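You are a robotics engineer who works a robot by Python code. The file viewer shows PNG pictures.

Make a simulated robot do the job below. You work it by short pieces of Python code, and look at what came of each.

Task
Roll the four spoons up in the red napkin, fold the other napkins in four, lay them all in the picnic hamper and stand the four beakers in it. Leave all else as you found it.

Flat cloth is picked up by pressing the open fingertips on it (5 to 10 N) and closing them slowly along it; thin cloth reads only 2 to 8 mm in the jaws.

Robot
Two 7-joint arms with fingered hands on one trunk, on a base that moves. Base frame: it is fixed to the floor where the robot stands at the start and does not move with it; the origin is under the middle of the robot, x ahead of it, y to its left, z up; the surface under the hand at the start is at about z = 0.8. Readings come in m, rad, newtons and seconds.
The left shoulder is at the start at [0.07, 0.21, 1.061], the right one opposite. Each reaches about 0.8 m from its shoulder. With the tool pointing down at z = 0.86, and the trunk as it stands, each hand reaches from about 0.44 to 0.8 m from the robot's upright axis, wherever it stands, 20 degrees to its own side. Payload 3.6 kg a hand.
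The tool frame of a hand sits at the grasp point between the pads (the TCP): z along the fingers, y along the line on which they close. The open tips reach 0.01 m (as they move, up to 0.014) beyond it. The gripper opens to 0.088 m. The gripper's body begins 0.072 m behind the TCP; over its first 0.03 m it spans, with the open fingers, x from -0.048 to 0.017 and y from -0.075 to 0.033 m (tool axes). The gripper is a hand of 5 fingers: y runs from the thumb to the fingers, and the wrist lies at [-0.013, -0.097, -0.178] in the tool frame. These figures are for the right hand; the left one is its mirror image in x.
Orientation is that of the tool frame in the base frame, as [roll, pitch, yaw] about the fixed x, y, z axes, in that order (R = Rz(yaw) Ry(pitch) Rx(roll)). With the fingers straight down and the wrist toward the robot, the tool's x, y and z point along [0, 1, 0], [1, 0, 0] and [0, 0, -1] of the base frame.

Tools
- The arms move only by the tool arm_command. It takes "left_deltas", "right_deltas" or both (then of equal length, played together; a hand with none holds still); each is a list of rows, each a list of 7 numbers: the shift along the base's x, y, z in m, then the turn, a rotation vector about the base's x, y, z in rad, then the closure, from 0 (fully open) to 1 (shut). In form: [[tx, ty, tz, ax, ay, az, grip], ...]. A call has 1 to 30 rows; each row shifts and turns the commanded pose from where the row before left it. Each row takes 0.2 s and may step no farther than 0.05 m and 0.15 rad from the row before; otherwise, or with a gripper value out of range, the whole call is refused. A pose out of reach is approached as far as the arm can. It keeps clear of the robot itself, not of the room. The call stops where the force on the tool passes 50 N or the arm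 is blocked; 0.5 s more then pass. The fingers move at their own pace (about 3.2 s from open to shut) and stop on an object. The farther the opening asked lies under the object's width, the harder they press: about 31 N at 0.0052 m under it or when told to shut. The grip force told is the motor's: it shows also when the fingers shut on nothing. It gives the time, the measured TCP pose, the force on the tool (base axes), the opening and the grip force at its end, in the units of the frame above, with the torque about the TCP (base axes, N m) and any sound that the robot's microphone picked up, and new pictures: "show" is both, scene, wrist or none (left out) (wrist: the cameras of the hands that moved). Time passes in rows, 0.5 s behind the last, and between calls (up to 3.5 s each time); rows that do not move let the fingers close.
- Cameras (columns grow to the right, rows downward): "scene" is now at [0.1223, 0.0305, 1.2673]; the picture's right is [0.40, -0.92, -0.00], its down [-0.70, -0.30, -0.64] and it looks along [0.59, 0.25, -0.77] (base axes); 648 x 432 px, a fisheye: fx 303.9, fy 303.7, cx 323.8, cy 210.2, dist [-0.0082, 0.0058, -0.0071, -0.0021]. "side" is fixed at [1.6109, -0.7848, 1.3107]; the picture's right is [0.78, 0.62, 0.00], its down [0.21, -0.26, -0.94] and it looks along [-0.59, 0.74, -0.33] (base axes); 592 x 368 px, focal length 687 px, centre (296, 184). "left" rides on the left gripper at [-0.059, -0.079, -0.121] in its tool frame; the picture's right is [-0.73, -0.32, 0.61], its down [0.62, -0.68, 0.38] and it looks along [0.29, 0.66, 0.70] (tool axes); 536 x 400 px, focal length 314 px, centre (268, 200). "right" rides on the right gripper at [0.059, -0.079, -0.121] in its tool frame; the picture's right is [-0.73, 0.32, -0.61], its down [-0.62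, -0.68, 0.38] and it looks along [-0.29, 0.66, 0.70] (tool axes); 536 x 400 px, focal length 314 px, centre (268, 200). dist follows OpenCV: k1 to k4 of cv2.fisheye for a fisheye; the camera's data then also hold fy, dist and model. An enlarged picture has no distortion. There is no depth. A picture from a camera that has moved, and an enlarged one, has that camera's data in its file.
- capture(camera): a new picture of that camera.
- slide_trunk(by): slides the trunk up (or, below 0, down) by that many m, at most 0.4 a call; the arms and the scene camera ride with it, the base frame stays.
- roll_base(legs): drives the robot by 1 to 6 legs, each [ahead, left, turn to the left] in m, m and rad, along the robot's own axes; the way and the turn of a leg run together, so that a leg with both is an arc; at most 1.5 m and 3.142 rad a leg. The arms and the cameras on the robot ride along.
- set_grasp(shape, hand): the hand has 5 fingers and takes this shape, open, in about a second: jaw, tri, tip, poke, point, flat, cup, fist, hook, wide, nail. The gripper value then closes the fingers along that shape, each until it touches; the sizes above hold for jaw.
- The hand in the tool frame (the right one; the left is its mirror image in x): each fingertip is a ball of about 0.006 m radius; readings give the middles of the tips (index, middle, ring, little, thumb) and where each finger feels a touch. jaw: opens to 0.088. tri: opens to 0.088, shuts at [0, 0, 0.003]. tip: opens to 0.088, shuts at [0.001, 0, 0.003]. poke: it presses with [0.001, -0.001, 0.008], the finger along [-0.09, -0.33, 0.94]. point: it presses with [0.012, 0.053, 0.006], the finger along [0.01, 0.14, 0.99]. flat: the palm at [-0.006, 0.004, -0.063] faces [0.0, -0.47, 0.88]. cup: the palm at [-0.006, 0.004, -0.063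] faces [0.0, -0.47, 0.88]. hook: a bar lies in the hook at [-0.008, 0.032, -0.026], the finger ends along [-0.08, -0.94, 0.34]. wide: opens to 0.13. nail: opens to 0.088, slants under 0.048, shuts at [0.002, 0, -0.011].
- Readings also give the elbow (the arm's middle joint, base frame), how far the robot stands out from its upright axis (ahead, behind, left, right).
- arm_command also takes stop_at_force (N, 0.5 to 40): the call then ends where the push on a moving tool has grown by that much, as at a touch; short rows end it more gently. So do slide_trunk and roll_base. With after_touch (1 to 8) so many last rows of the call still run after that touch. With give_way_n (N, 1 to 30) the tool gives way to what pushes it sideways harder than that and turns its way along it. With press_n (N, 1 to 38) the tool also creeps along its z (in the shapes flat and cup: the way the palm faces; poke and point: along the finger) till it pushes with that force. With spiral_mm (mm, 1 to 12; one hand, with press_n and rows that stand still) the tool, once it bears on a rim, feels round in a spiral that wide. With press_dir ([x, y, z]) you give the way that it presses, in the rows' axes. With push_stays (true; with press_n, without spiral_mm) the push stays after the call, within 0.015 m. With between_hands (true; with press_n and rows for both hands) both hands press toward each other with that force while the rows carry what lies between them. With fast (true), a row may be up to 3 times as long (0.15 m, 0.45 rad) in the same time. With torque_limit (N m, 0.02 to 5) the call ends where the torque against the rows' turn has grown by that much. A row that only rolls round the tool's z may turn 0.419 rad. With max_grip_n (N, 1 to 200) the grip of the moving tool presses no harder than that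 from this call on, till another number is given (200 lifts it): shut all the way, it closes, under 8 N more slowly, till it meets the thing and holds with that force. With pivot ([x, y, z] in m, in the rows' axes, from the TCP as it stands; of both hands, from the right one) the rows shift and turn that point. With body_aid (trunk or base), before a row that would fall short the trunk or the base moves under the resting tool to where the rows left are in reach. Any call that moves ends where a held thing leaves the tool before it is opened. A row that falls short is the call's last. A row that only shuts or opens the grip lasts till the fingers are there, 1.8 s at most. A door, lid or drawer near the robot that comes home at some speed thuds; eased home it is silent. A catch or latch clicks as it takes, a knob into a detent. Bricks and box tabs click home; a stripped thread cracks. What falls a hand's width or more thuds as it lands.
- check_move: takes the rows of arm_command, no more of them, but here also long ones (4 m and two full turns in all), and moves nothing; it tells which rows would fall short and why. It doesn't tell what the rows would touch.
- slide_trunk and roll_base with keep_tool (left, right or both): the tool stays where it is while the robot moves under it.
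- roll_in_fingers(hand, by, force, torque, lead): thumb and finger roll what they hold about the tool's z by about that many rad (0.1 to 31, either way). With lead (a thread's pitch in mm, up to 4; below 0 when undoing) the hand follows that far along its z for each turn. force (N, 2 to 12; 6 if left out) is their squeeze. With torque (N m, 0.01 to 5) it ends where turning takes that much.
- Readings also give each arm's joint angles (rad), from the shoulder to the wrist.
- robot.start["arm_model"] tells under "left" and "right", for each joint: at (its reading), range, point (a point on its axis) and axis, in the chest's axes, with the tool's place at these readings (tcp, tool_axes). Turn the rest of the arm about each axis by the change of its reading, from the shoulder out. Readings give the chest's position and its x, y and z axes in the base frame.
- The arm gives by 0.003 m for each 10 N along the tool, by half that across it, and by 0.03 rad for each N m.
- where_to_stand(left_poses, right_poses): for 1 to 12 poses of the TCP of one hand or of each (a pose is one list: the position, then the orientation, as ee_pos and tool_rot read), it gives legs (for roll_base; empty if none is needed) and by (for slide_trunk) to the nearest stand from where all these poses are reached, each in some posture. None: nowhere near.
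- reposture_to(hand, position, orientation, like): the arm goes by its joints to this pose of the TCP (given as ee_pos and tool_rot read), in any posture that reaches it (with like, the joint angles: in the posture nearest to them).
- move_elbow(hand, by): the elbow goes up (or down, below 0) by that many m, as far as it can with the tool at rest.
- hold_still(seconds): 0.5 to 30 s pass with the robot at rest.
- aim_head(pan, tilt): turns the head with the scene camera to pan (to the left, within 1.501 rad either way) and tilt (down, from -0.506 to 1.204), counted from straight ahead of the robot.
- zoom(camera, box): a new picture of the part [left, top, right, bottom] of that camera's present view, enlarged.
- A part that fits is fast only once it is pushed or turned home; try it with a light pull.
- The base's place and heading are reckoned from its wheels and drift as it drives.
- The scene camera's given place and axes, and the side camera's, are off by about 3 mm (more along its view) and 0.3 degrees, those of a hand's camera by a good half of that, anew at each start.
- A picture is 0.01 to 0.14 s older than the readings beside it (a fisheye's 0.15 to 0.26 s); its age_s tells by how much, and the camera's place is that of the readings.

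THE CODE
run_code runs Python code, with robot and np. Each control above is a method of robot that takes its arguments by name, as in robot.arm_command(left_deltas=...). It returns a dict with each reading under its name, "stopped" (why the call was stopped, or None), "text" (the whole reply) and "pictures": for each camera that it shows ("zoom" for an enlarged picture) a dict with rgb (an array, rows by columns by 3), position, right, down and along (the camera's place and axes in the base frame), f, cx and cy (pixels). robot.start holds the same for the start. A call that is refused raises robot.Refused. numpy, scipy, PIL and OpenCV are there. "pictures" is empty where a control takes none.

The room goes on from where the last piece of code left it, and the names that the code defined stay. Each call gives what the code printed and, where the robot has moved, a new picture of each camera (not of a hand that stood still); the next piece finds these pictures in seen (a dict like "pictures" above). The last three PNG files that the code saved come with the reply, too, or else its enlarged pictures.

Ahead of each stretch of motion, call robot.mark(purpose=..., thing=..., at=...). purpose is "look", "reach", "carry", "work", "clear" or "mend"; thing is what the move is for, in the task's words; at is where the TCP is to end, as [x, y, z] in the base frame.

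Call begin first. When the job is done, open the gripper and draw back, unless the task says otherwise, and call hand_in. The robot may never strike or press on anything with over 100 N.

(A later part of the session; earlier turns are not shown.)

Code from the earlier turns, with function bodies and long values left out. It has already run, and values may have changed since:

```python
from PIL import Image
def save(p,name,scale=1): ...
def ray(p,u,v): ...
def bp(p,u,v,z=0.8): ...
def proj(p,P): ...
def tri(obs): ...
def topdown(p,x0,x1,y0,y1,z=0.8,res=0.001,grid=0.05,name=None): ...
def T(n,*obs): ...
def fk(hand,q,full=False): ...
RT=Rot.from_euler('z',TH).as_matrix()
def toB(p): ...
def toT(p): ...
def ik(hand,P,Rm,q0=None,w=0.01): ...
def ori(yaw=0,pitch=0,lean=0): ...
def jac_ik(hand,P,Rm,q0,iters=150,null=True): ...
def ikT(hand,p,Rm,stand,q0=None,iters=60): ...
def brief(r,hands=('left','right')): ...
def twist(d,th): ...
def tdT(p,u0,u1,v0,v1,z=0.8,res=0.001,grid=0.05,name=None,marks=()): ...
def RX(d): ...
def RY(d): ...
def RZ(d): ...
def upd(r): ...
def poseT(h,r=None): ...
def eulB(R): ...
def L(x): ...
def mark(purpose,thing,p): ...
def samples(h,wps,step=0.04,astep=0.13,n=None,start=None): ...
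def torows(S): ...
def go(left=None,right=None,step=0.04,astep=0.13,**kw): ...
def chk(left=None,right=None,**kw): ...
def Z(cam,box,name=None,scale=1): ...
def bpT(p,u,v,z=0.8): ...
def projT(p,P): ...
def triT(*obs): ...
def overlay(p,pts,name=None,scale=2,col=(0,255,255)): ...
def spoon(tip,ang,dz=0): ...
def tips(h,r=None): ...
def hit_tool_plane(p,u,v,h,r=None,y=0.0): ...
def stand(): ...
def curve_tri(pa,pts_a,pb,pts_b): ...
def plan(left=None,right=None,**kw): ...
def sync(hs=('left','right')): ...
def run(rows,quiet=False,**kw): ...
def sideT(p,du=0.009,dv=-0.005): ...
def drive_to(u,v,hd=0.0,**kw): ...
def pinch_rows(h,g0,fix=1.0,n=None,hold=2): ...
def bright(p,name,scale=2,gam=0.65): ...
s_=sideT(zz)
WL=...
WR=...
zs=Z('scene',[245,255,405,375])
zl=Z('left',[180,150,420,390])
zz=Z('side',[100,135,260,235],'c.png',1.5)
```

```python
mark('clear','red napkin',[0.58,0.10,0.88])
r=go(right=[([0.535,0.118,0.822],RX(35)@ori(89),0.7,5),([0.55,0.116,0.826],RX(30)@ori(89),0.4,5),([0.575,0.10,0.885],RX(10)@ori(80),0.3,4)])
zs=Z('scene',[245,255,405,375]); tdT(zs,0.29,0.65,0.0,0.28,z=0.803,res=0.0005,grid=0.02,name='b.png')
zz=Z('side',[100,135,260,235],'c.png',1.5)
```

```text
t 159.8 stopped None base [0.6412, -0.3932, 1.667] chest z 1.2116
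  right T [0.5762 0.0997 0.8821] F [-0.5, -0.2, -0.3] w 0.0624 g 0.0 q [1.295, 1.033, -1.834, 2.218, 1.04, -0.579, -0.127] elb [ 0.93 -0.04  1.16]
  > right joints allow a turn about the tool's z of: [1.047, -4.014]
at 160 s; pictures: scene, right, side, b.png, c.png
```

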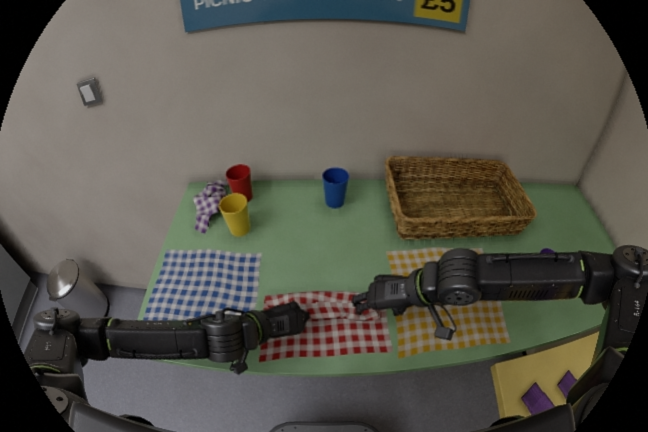

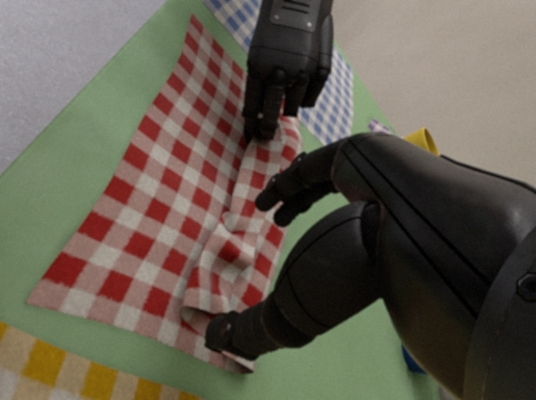

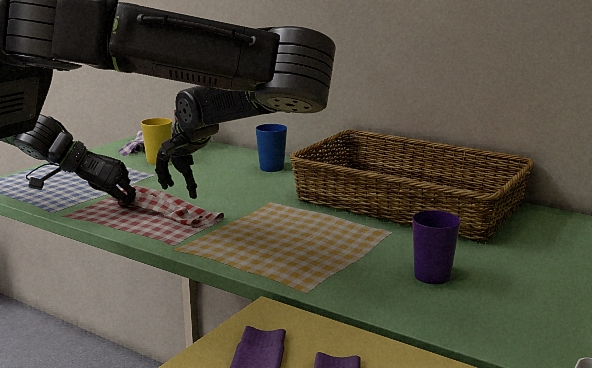

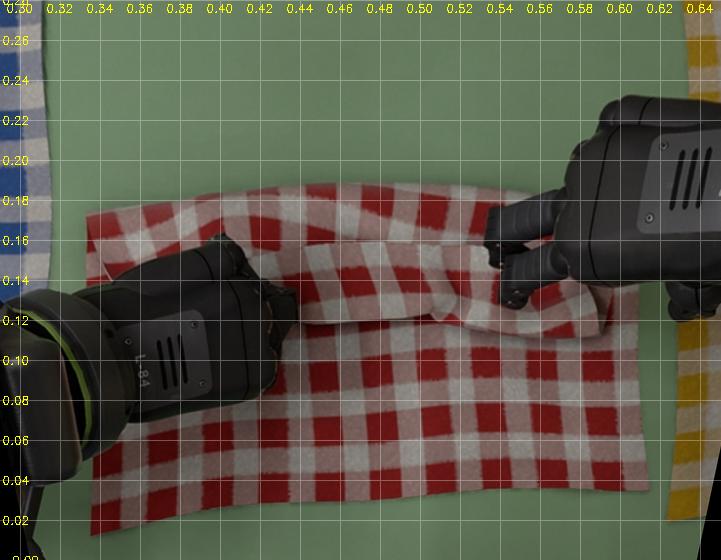

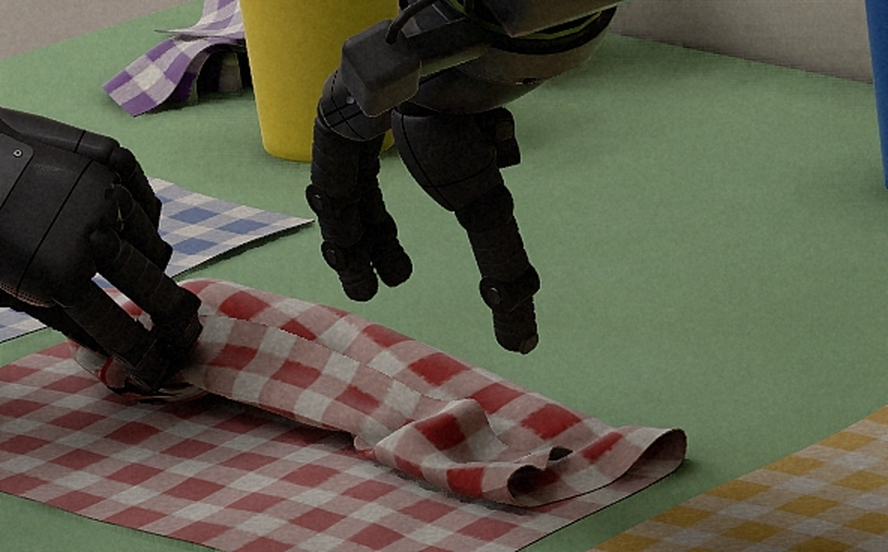

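```python
mark('clear','red napkin',[0.36,0.12,0.89])
r=go(left=[([0.390,0.118,0.823],RX(35)@ori(-87),0.7,5),([0.375,0.116,0.828],RX(30)@ori(-87),0.4,5),([0.35,0.12,0.885],RX(10)@ori(-60),0.2,5)])
zs=Z('scene',[245,255,405,375]); tdT(zs,0.29,0.65,0.0,0.28,z=0.803,res=0.0005,grid=0.02,name='b.png')
zz=Z('side',[100,165,240,245],'c.png',2); zl=Z('left',[150,60,500,400]); bright(zl,'a.png',1.5)
```

```text
t 163.3 stopped None base [0.6412, -0.3932, 1.667] chest z 1.2117
  left T [0.3503 0.12   0.8834] F [1.7, 1.5, 2.4] w 0.0705 g 0.1 q [0.939, 1.07, -1.459, 2.248, 0.723, -0.726, 0.269] elb [ 0.   -0.08  1.11]
  > left joints allow a turn about the tool's z of: [4.189, -0.873]
at 163 s; pictures: scene, left, side, b.png, c.png, a.png
```

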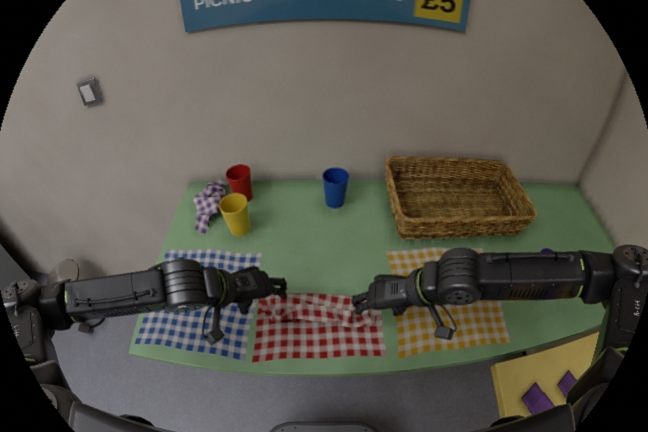

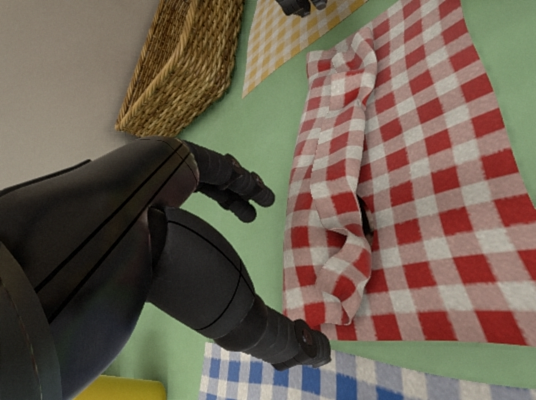

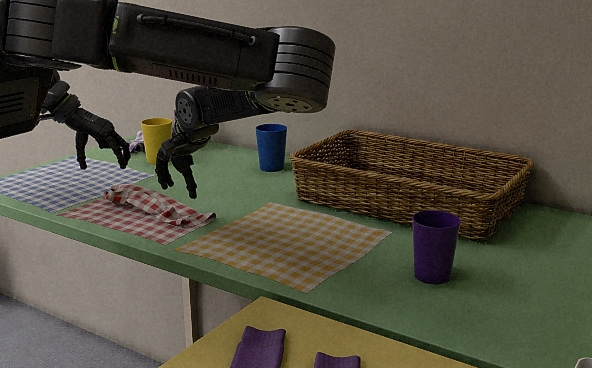

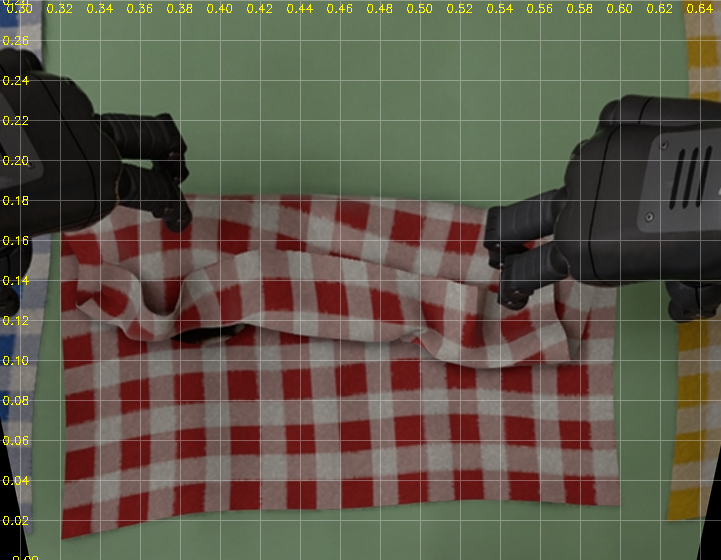

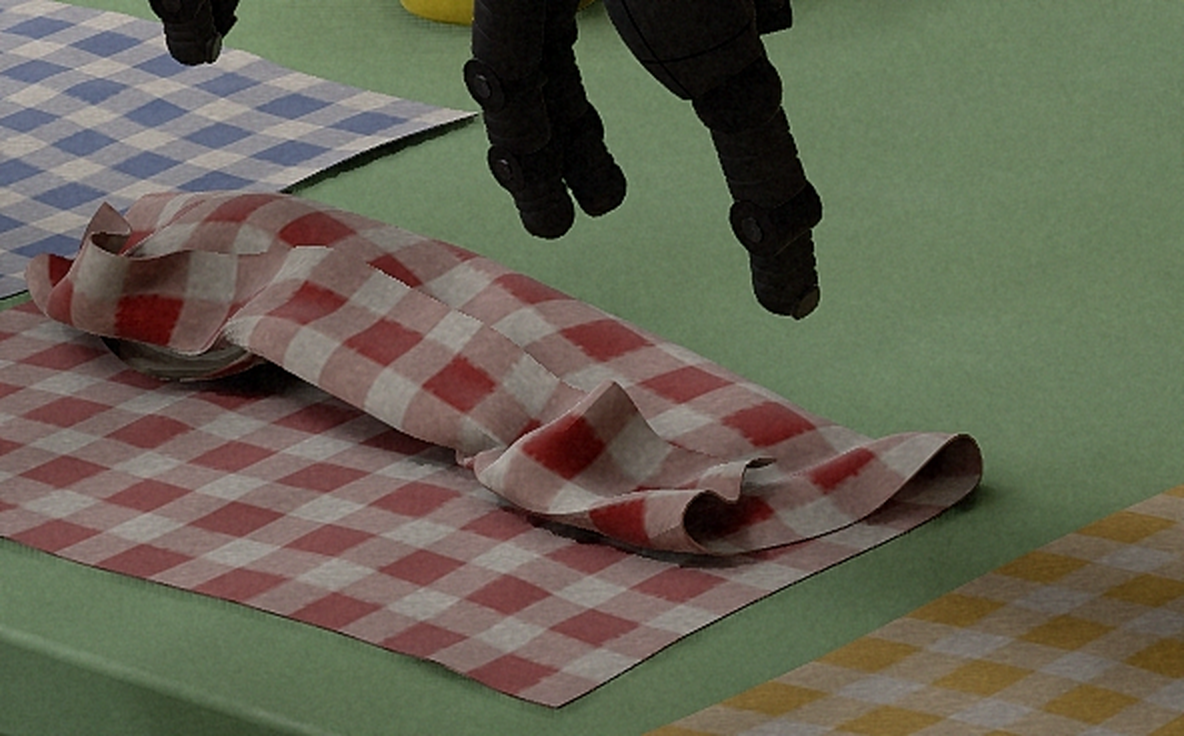

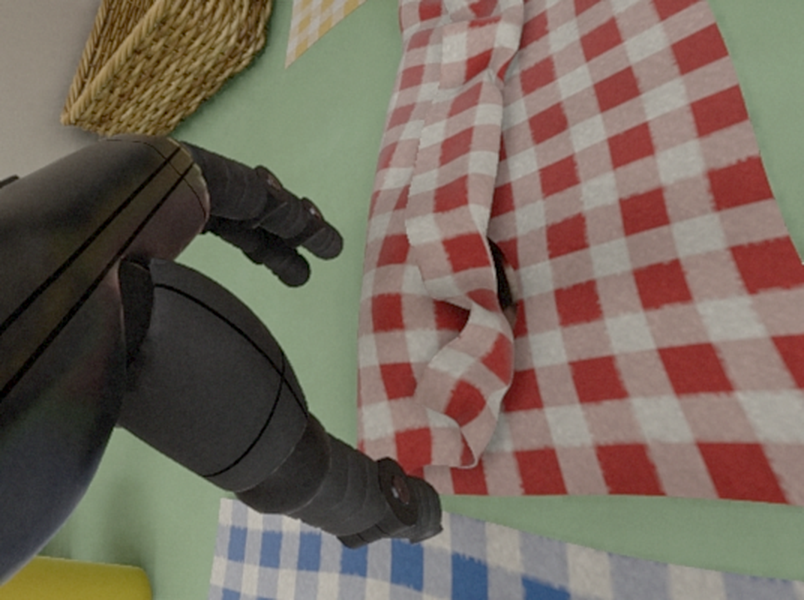

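```python
RL=RZ(0)@RY(-14)@ori(0,0); RR=RZ(-3)@RY(14)@ori(0,0)
WL=[([0.37,0.135,0.885],RY(-12)@ori(-20),0.0,5),([0.386,0.141,0.85],RL,0.0,3)]
WR=[([0.53,0.128,0.885],RY(12)@ori(30),0.0,7),([0.505,0.134,0.85],RR,0.0,4)]
rows=plan(WL,WR); t=robot.check_move(**rows)['text']; print(t)
chk(WL+[([0.388,0.141,0.816],None,None)],WR+[([0.503,0.134,0.815],None,None)])
print(ikT('left',[0.388,0.141,0.816],RL,stand()),ikT('right',[0.503,0.134,0.815],RR,stand()))
```

```text
every row is in reach
left fingertips at the last pose, as now bent (base frame): [[0.523, 0.066, 0.848], [0.508, 0.065, 0.844], [0.487, 0.016, 0.889], [0.476, 0.014, 0.892], [0.522, -0.017, 0.847]]
right fingertips at the last pose, as now bent (base frame): [[0.628, 0.064, 0.845], [0.642, 0.065, 0.843], [0.67, 0.024, 0.888], [0.681, 0.024, 0.891], [0.639, -0.009, 0.844]]
check 12 : every row is in reach
left fingertips at the last pose, as now bent (base frame): [[0.524, 0.066, 0.814], [0.51, 0.065, 0.81], [0.489, 0.016, 0.855], [0.478, 0.014, 0.858], [0.524, -0.017, 0.813]]
right fingertips at the last pose, as now bent (base frame): [[0.626, 0.064, 0.81], [0.64, 0.064, 0.808], [0.668, 0.024, 0.853], [0.679, 0.024, 0.856], [0.637, -0.009, 0.809]]
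(array([ 0.9029,  0.7853, -1.628 ,  2.0799,  0.2163, -1.0943,  1.6969]), np.float64(0.0), np.float64(0.0), np.float64(0.32), array([ 0.0611, -0.0319,  1.0637])) (array([ 1.0089,  0.6207, -1.7712,  2.0517,  0.2039, -1.2307,  1.8958]), np.float64(0.0), np.float64(0.0), np.float64(0.18), array([0.8331, 0.0082, 1.0655]))
at 163 s; pictures: scene, side
```

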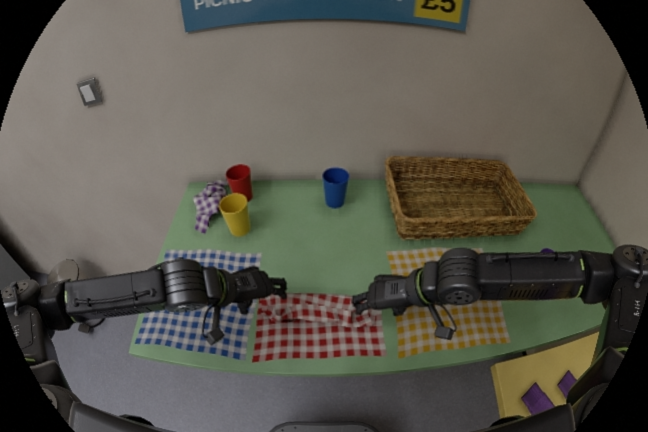

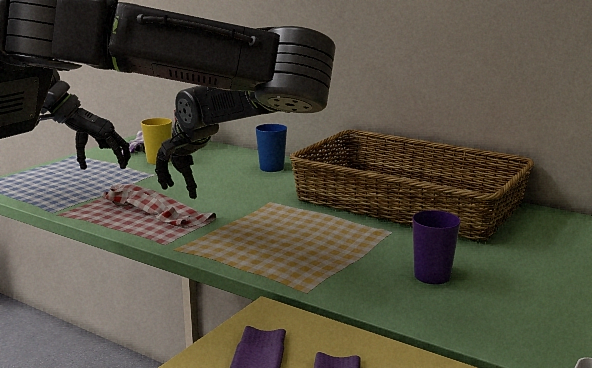

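```python
RL=RZ(0)@RY(-18)@ori(0,0); RR=RZ(-3)@RY(18)@ori(0,0)
WL=[([0.365,0.135,0.885],RY(-16)@ori(-20),0.0,5),([0.384,0.140,0.85],RL,0.0,3),([0.388,0.140,0.8175],RL,0.0,3)]
WR=[([0.545,0.128,0.885],RY(16)@ori(25),0.0,7),([0.512,0.133,0.85],RR,0.0,3),([0.508,0.133,0.8165],RR,0.0,3)]
mark('reach','spoons in the red napkin',[0.388,0.14,0.8175])
r=go(WL,WR)
zz=Z('side',[100,165,240,245],'c.png',2); zl=Z('left',[150,60,500,400]); bright(zl,'a.png',1.3); zr=Z('right',[36,60,386,400]); bright(zr,'b.png',1.3)
```

```text
t 166.9 stopped None base [0.6412, -0.3932, 1.667] chest z 1.2116
  left T [0.3887 0.1397 0.8158] F [1.0, 0.5, 1.1] w 0.0856 g 0.1 q [0.553, 0.787, -1.23, 2.087, 0.208, -1.065, 1.449] elb [ 0.06 -0.08  1.02]
  right T [0.509  0.1326 0.8136] F [0.5, -0.1, -1.1] w 0.0826 g 0.1 q [0.632, 0.672, -1.358, 2.068, 0.129, -1.189, 1.607] elb [ 0.85 -0.06  1.01]
  > left joints allow a turn about the tool's z of: [5.934, -0.349]
  > right joints allow a turn about the tool's z of: [0.175, -6.109]
at 167 s; pictures: scene, right, left, side, c.png, a.png, b.png
```

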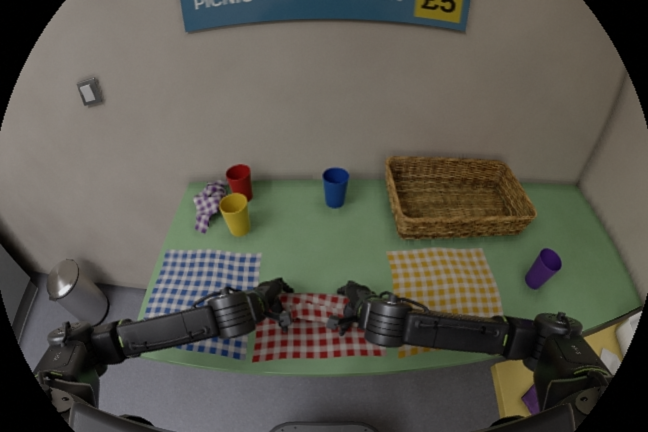

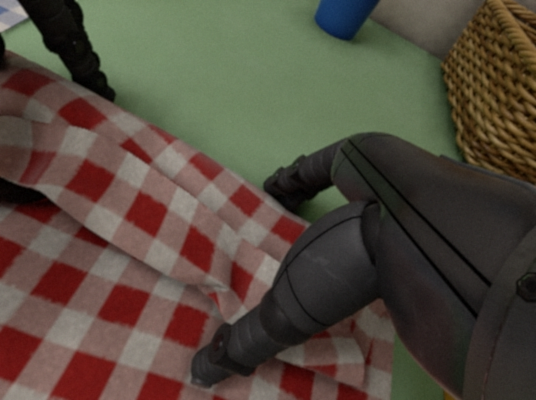

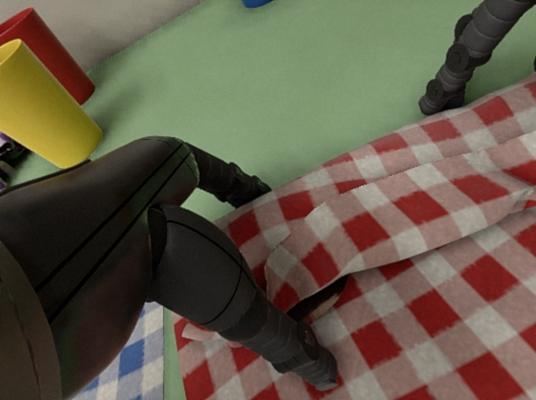

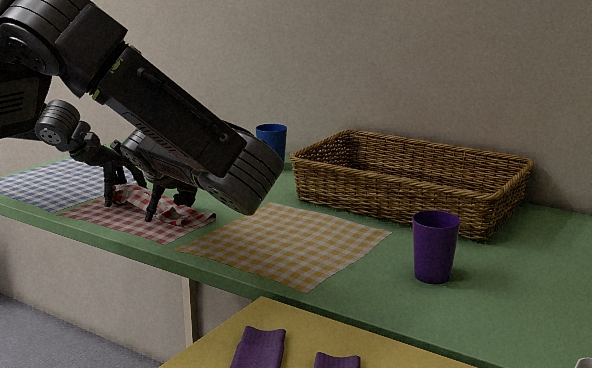

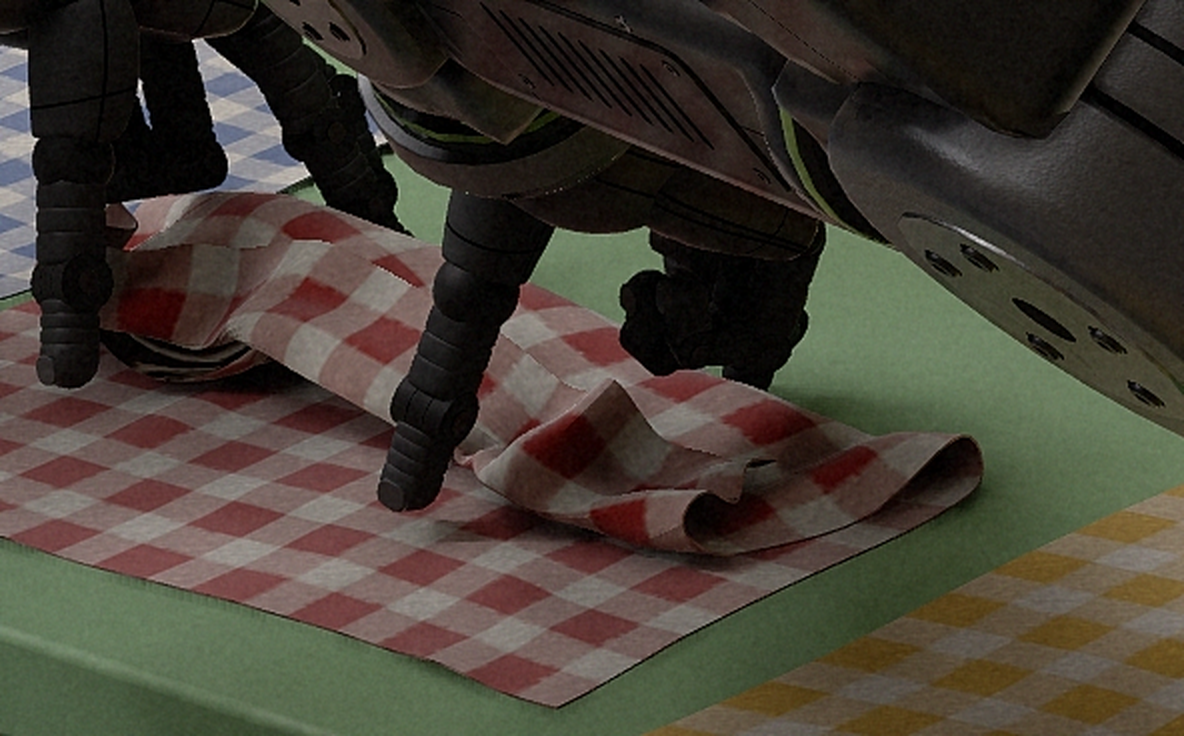

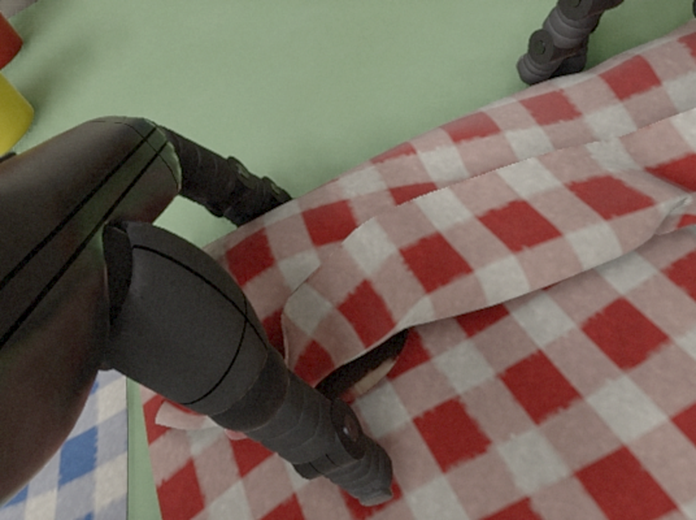

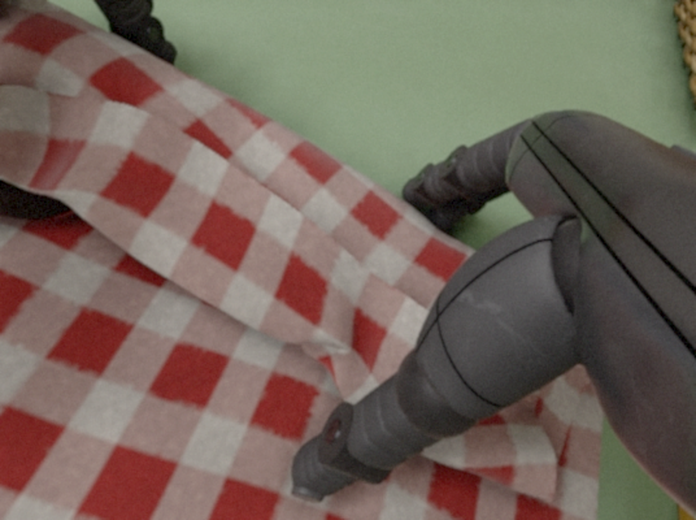

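```python
sync()
mark('work','spoons in the red napkin',[0.388,0.16,0.8165])
r=go(left=[([0.3887,0.159,0.8165],None,0.62,13),(None,None,None,2)],right=[([0.510,0.159,0.8148],None,0.82,13),(None,None,None,2)],max_grip_n=10)
zz=Z('side',[100,165,240,245],'c.png',2); zl=Z('left',[150,60,500,400]); bright(zl,'a.png',1.3); zr=Z('right',[36,60,386,400]); bright(zr,'b.png',1.3)
```

```text
t 171.0 stopped None base [0.6412, -0.3931, 1.667] chest z 1.2127
  left T [0.3882 0.1586 0.8168] F [0.8, 0.1, 0.9] w 0.0243 g 1.0 q [0.585, 0.766, -1.22, 2.028, 0.253, -1.04, 1.415] elb [ 0.07 -0.08  1.02]
  right T [0.5102 0.1592 0.8151] F [0.3, 0.2, -0.1] w 0.0119 g 1.2 q [0.682, 0.654, -1.351, 1.991, 0.19, -1.141, 1.578] elb [ 0.84 -0.05  1.01]
  > right_touch: [-, [-0.0079, 0.0051, 0.0029], -, -, -]
  > left joints allow a turn about the tool's z of: [0.873, -1.571]
  > right joints allow a turn about the tool's z of: [0.349, -6.109]
at 172 s; pictures: scene, right, left, side, c.png, a.png, b.png
```

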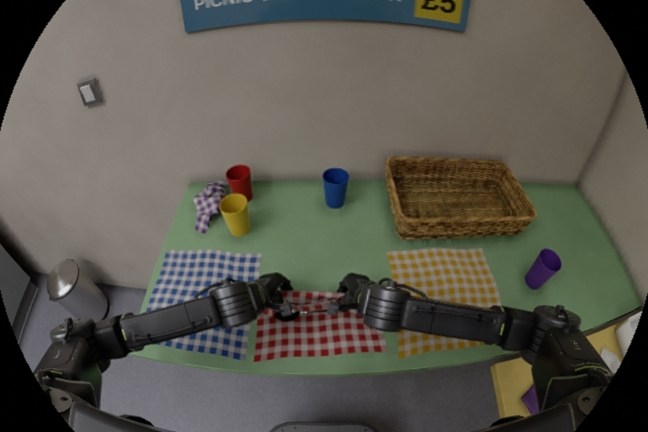

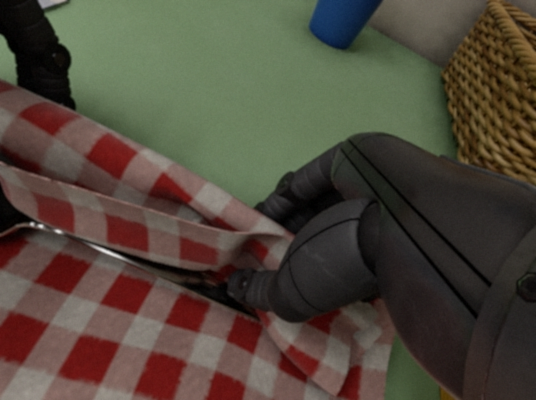

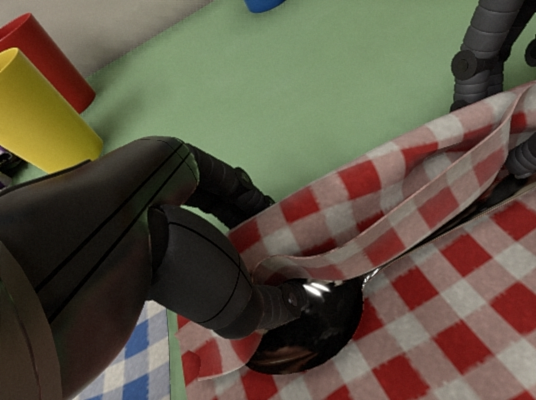

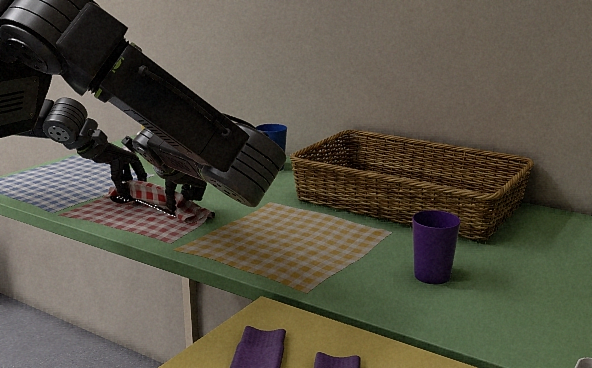

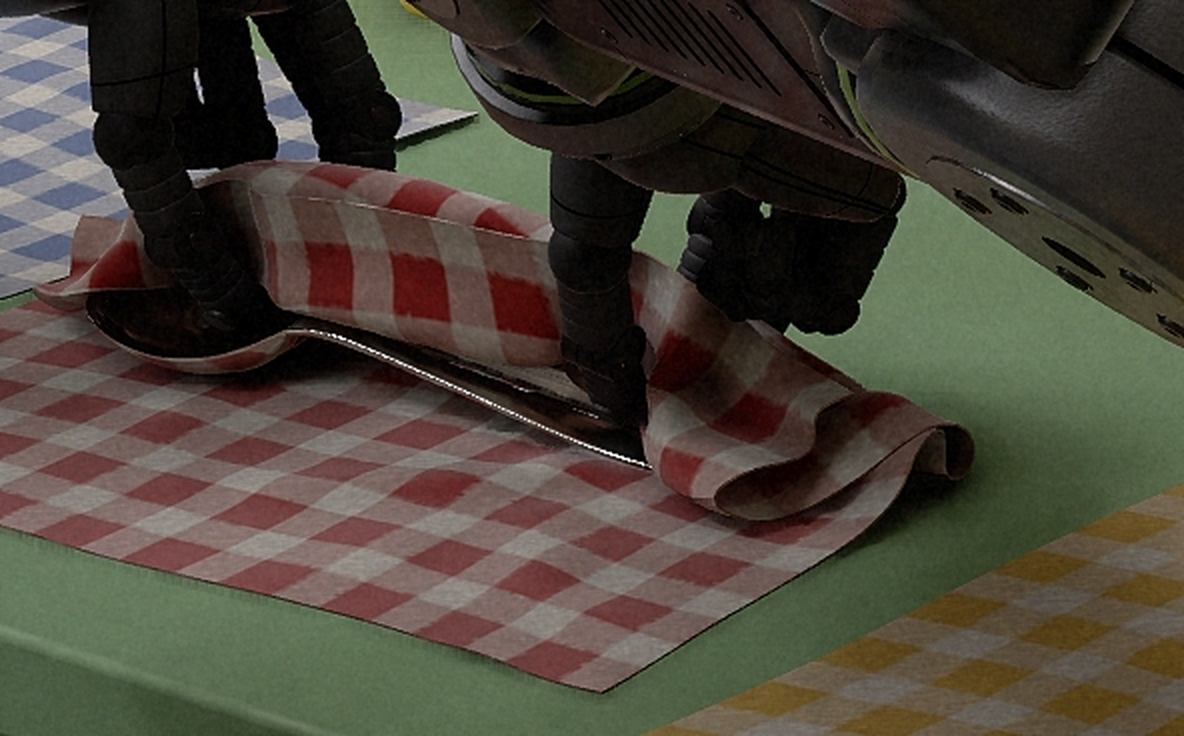

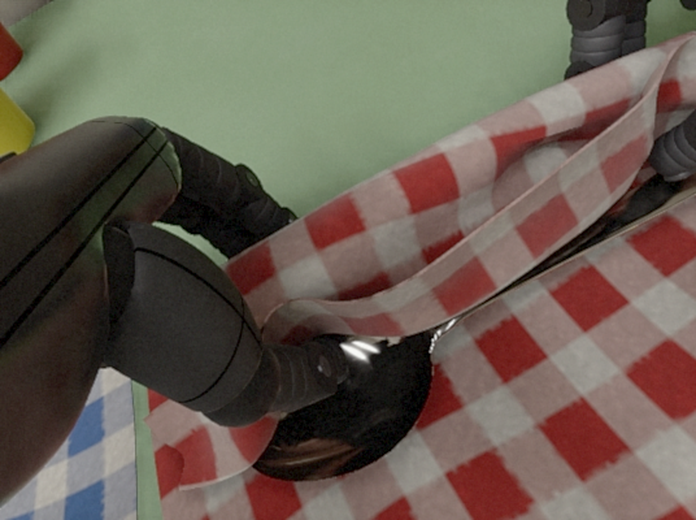

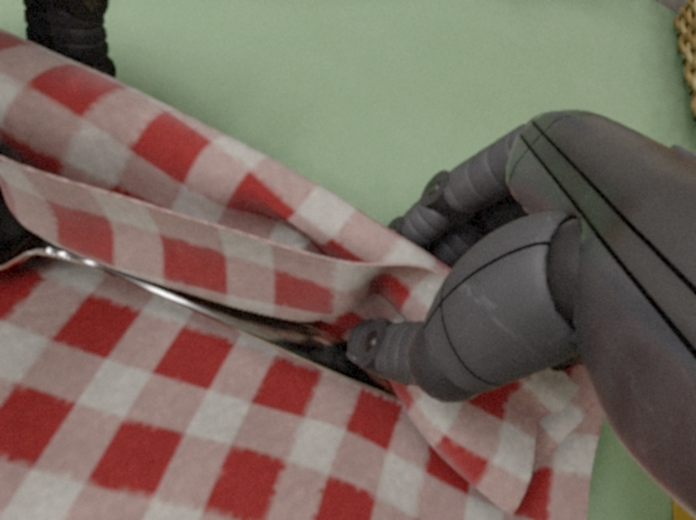

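```python
mark('mend','spoons in the red napkin',[0.388,0.16,0.87])
r=go(left=[([0.388,0.159,0.819],None,0.42,4),([0.380,0.157,0.875],None,0.42,4)],right=[([0.511,0.159,0.818],None,0.55,4),([0.525,0.157,0.875],None,0.5,4)])
zz=Z('side',[100,165,240,245],'c.png',2); zl=Z('left',[150,60,500,400]); bright(zl,'a.png',1.3); zs=Z('scene',[245,255,405,375]); tdT(zs,0.29,0.65,0.0,0.28,z=0.815,res=0.0005,grid=0.02,name='b.png');
```

```text
t 174.6 stopped None base [0.6412, -0.3932, 1.667] chest z 1.2121
  left T [0.3799 0.1573 0.8751] F [1.0, 0.0, 0.7] w 0.0505 g 0.1 q [0.66, 0.829, -1.162, 2.178, 0.38, -1.162, 1.391] elb [ 0.05 -0.07  1.04]
  right T [0.5255 0.1567 0.8747] F [-0.1, 0.1, -1.5] w 0.0437 g 0.1 q [0.768, 0.737, -1.302, 2.159, 0.321, -1.255, 1.553] elb [ 0.86 -0.04  1.04]
  > left joints allow a turn about the tool's z of: [0.873, -0.349]
  > right joints allow a turn about the tool's z of: [0.175, -1.047]
at 175 s; pictures: scene, right, left, side, c.png, a.png, b.png
```

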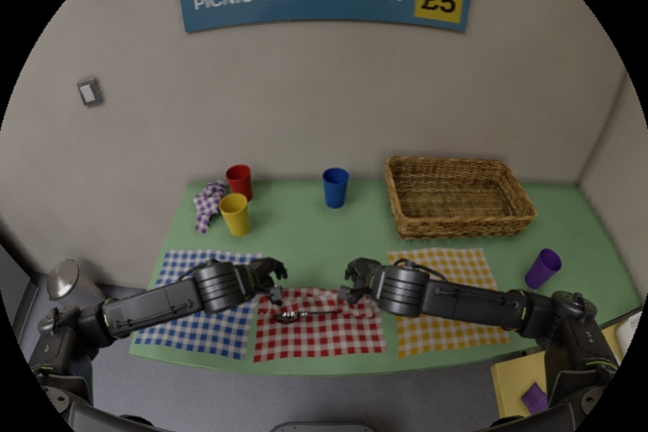

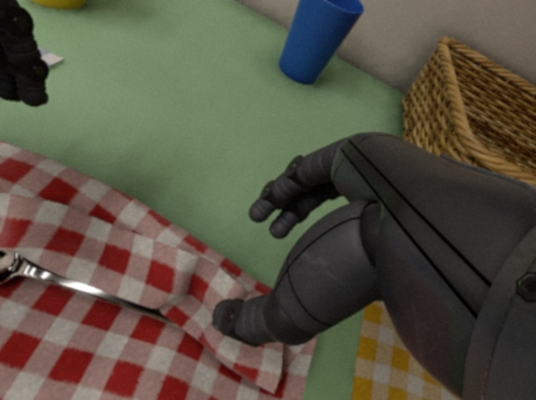

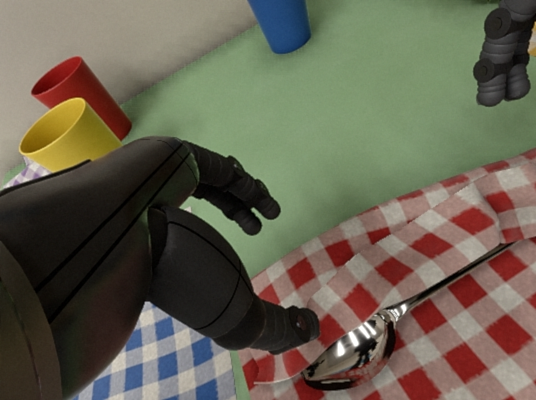

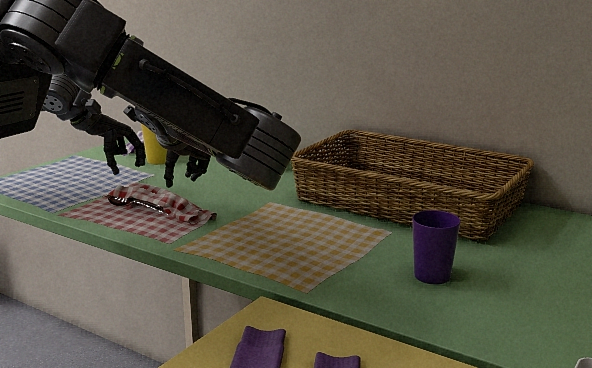

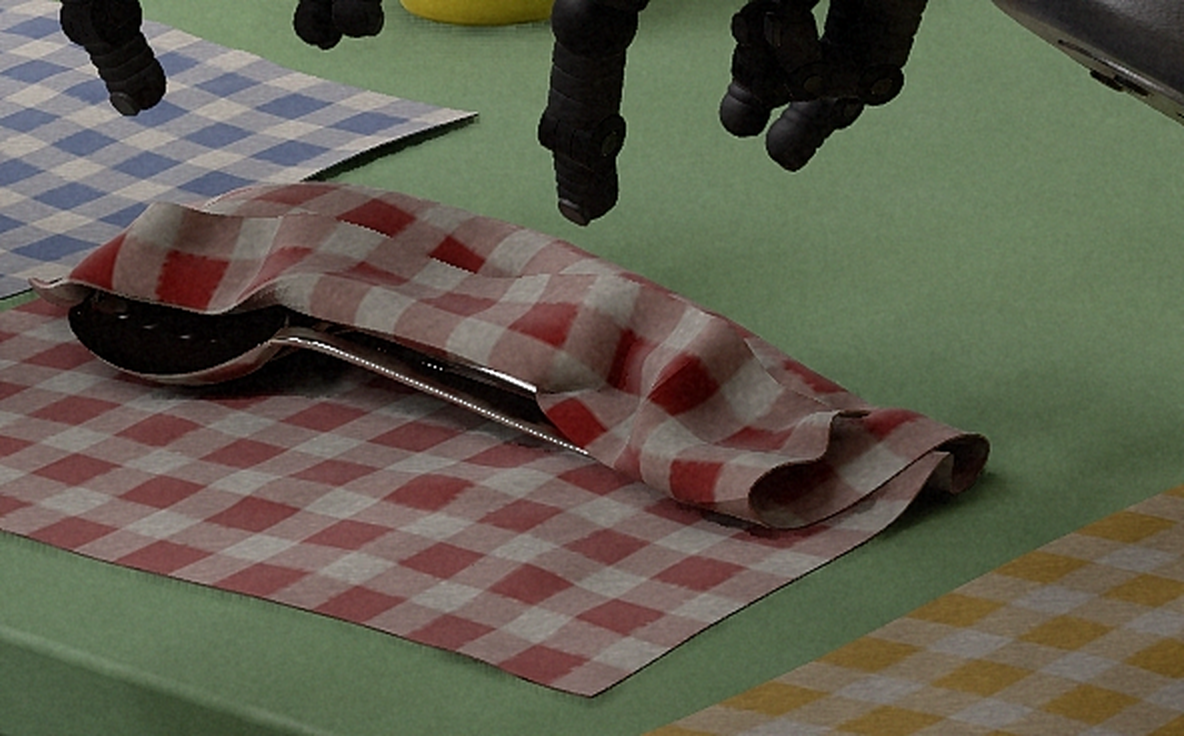

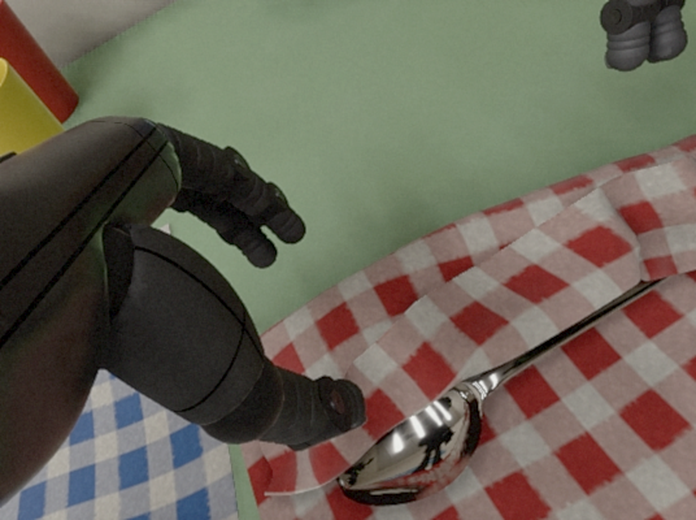

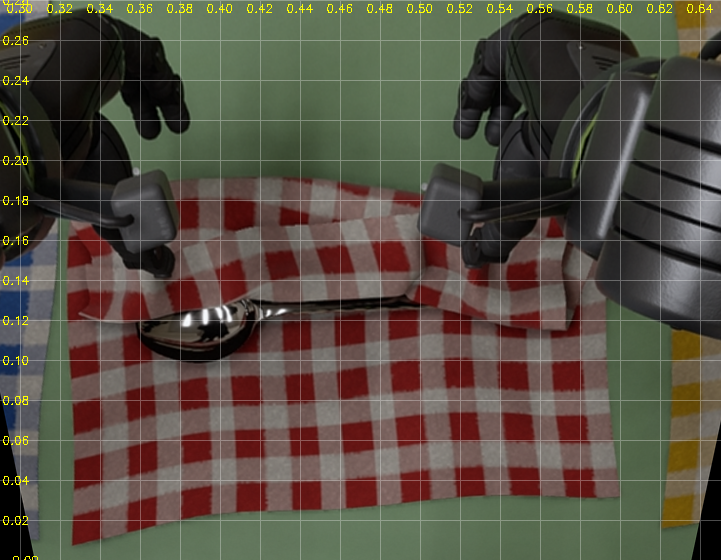

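```python
z1=Z('side',[100,176,150,214]); bright(z1,'a.png',1.6,0.8)
z2=Z('side',[165,190,222,232]); bright(z2,'b.png',1.6,0.8)
z3=Z('scene',[250,280,400,330]); bright(z3.copy() if False else {'rgb':z3['rgb'][190:470]},'c.png',2,0.8)
```

```text
at 175 s; pictures: a.png, b.png, c.png
```

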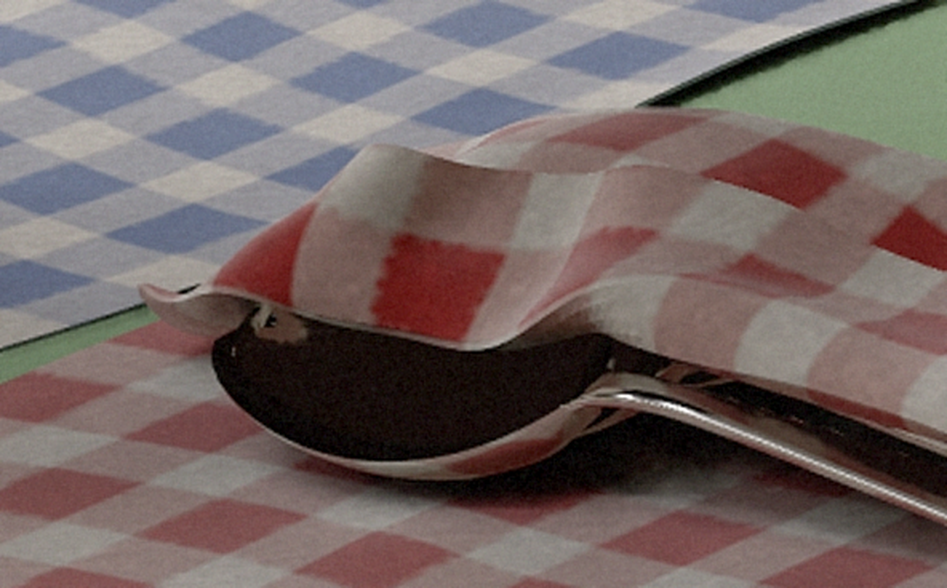

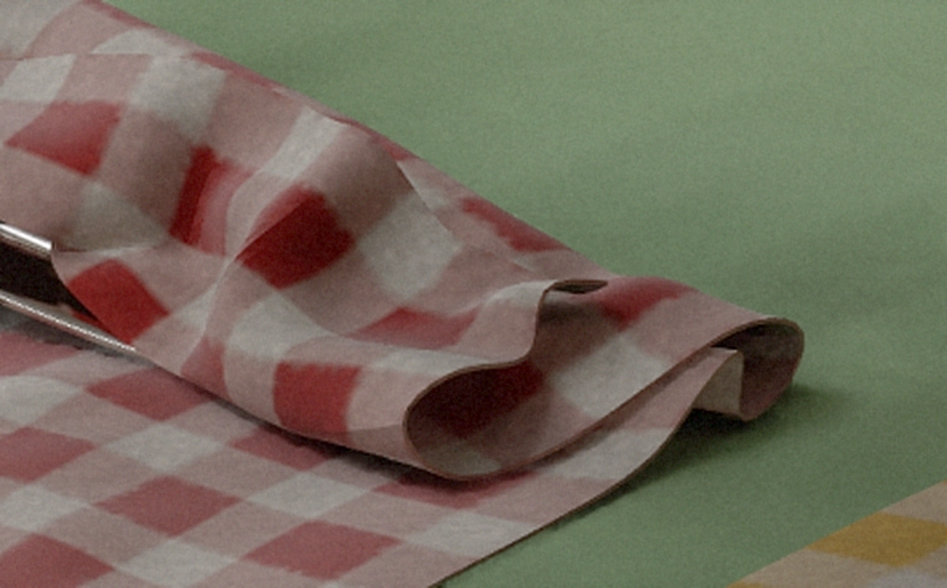

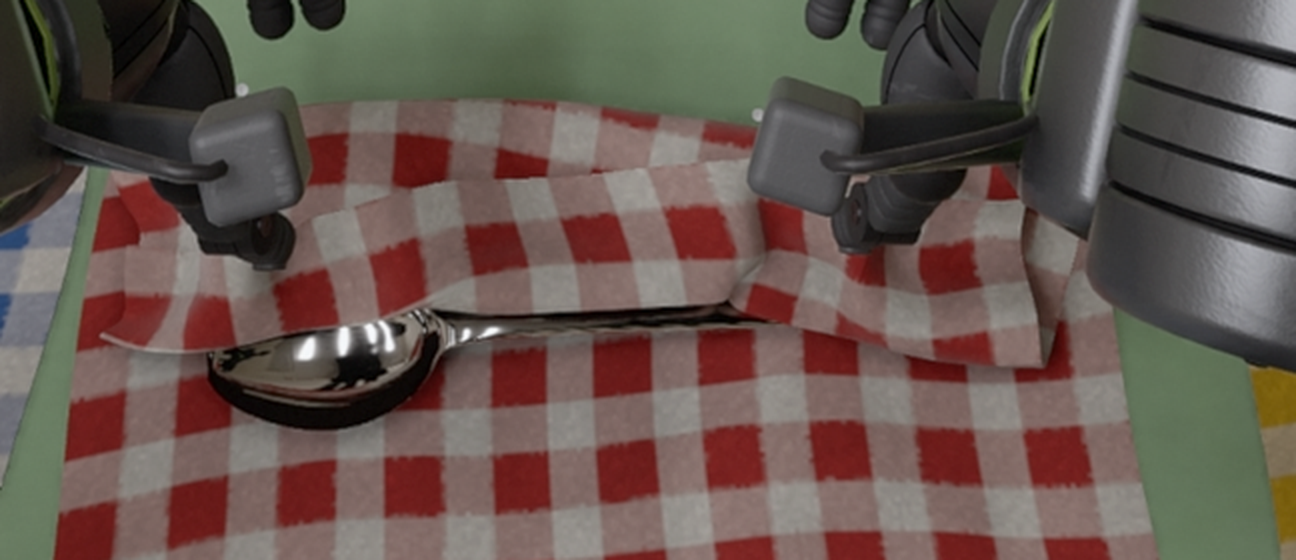

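```python
sp=lambda pts:[(x/2,y/2+190) for x,y in pts]
curve_tri(sideT(z1),[(372/1.6,145/1.6),(450/1.6,160/1.6),(530/1.6,172/1.6),(640/1.6,166/1.6),(790/1.6,203/1.6)],z3,sp([(240,240),(297,222),(357,205),(410,190),(460,181),(560,175),(650,168),(740,160)]))
print('hem fold left'); curve_tri(sideT(z1),[(143/1.6,287/1.6),(290/1.6,308/1.6),(480/1.6,348/1.6),(600/1.6,282/1.6)],z3,sp([(103,338),(160,351),(210,350),(280,335),(350,325),(420,310),(500,312)]))
print('right corner',triT((sideT(z2),606/1.6,285/1.6),(z3,*sp([(1028,203)])[0])))
print('right loop front',triT((sideT(z2),403/1.6,425/1.6),(z3,*sp([(1043,366)])[0])))
print('right step',triT((sideT(z2),533/1.6,345/1.6),(z3,*sp([(1022,268)])[0])))
```

```text
(232.5, 90.625) [0.3724 0.14   0.839 ] [0.0001 0.0001] 0.41
(281.25, 100.0) [0.3825 0.1442 0.8377] [0.0001 0.0001] 1.13
(331.25, 107.5) [0.3933 0.148  0.837 ] [0.0001 0.0001] 1.85
(400.0, 103.75) [0.4105 0.1515 0.8401] [0.0001 0.0001] 3.09
(493.75, 126.875) [0.4338 0.1554 0.8384] [0.0001 0.0001] 4.45
hem fold left
(89.375, 179.375) [0.3524 0.1163 0.8222] [0.0001 0.0001] 1.44
(181.25, 192.5) [0.3764 0.12   0.823 ] [0.0001 0.0001] 2.96
(300.0, 217.5) [0.4056 0.1258 0.8216] [0.0001 0.0001] 4.63
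(375.0, 176.25) [0.4371 0.1185 0.8394] [0.0001 0.0001] 6.15
right corner (array([0.5755, 0.162 , 0.8188]), array([0.0035, 0.0035]))
right loop front (array([0.5754, 0.1199, 0.8125]), array([0.0035, 0.0035]))
right step (array([0.5734, 0.1471, 0.8138]), array([0.0047, 0.0047]))
at 175 s; pictures: none, as the robot has not moved
```

```python
tp=np.r_[tips('right')[[4,0,1]],tips('left')[[4,0,1]]]
obs=np.array([(586,197),(745,113),(790,146),(137,88),(316,25),(365,15)])/2
pr=projT(sideT(zz),tp); print((obs-pr)/zz['f']*1.45)
```

```text
[[ 0.0037 -0.0013]
 [ 0.005  -0.0019]
 [ 0.004  -0.0017]
 [ 0.0035 -0.0024]
 [-0.0061  0.0007]
 [ 0.0163 -0.0038]]
at 175 s; pictures: none, as the robot has not moved
```

```python
def sideT(p,du=0.009,dv=-0.005):
    q=dict(p); q['position']=np.array(p['position'])+RT@np.array([du,dv,0])-0.004*np.array(p['right'])+0.002*np.array(p['down']); return q
mark('mend','red napkin',[0.564,0.155,0.824])
r=go(right=[([0.564,0.155,0.845],RY(8)@ori(0,5),0.62,4)])
zz=Z('side',[165,185,222,227]); overlay(sideT(zz),tips('right')[[0,1,4]],'a.png',2); zr=Z('right',[130,150,380,400]); bright(zr,'b.png',1.6)
```

```text
t 176.0 stopped None base [0.6412, -0.3932, 1.667] chest z 1.2122
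  right T [0.5647 0.1547 0.8455] F [-1.0, -0.1, -0.4] w 0.0348 g 0.0 q [0.731, 0.787, -1.37, 2.152, 0.152, -1.278, 1.492] elb [ 0.88 -0.05  1.04]
  > right joints allow a turn about the tool's z of: [0.175, -1.222]
at 176 s; pictures: scene, right, side, a.png, b.png
```

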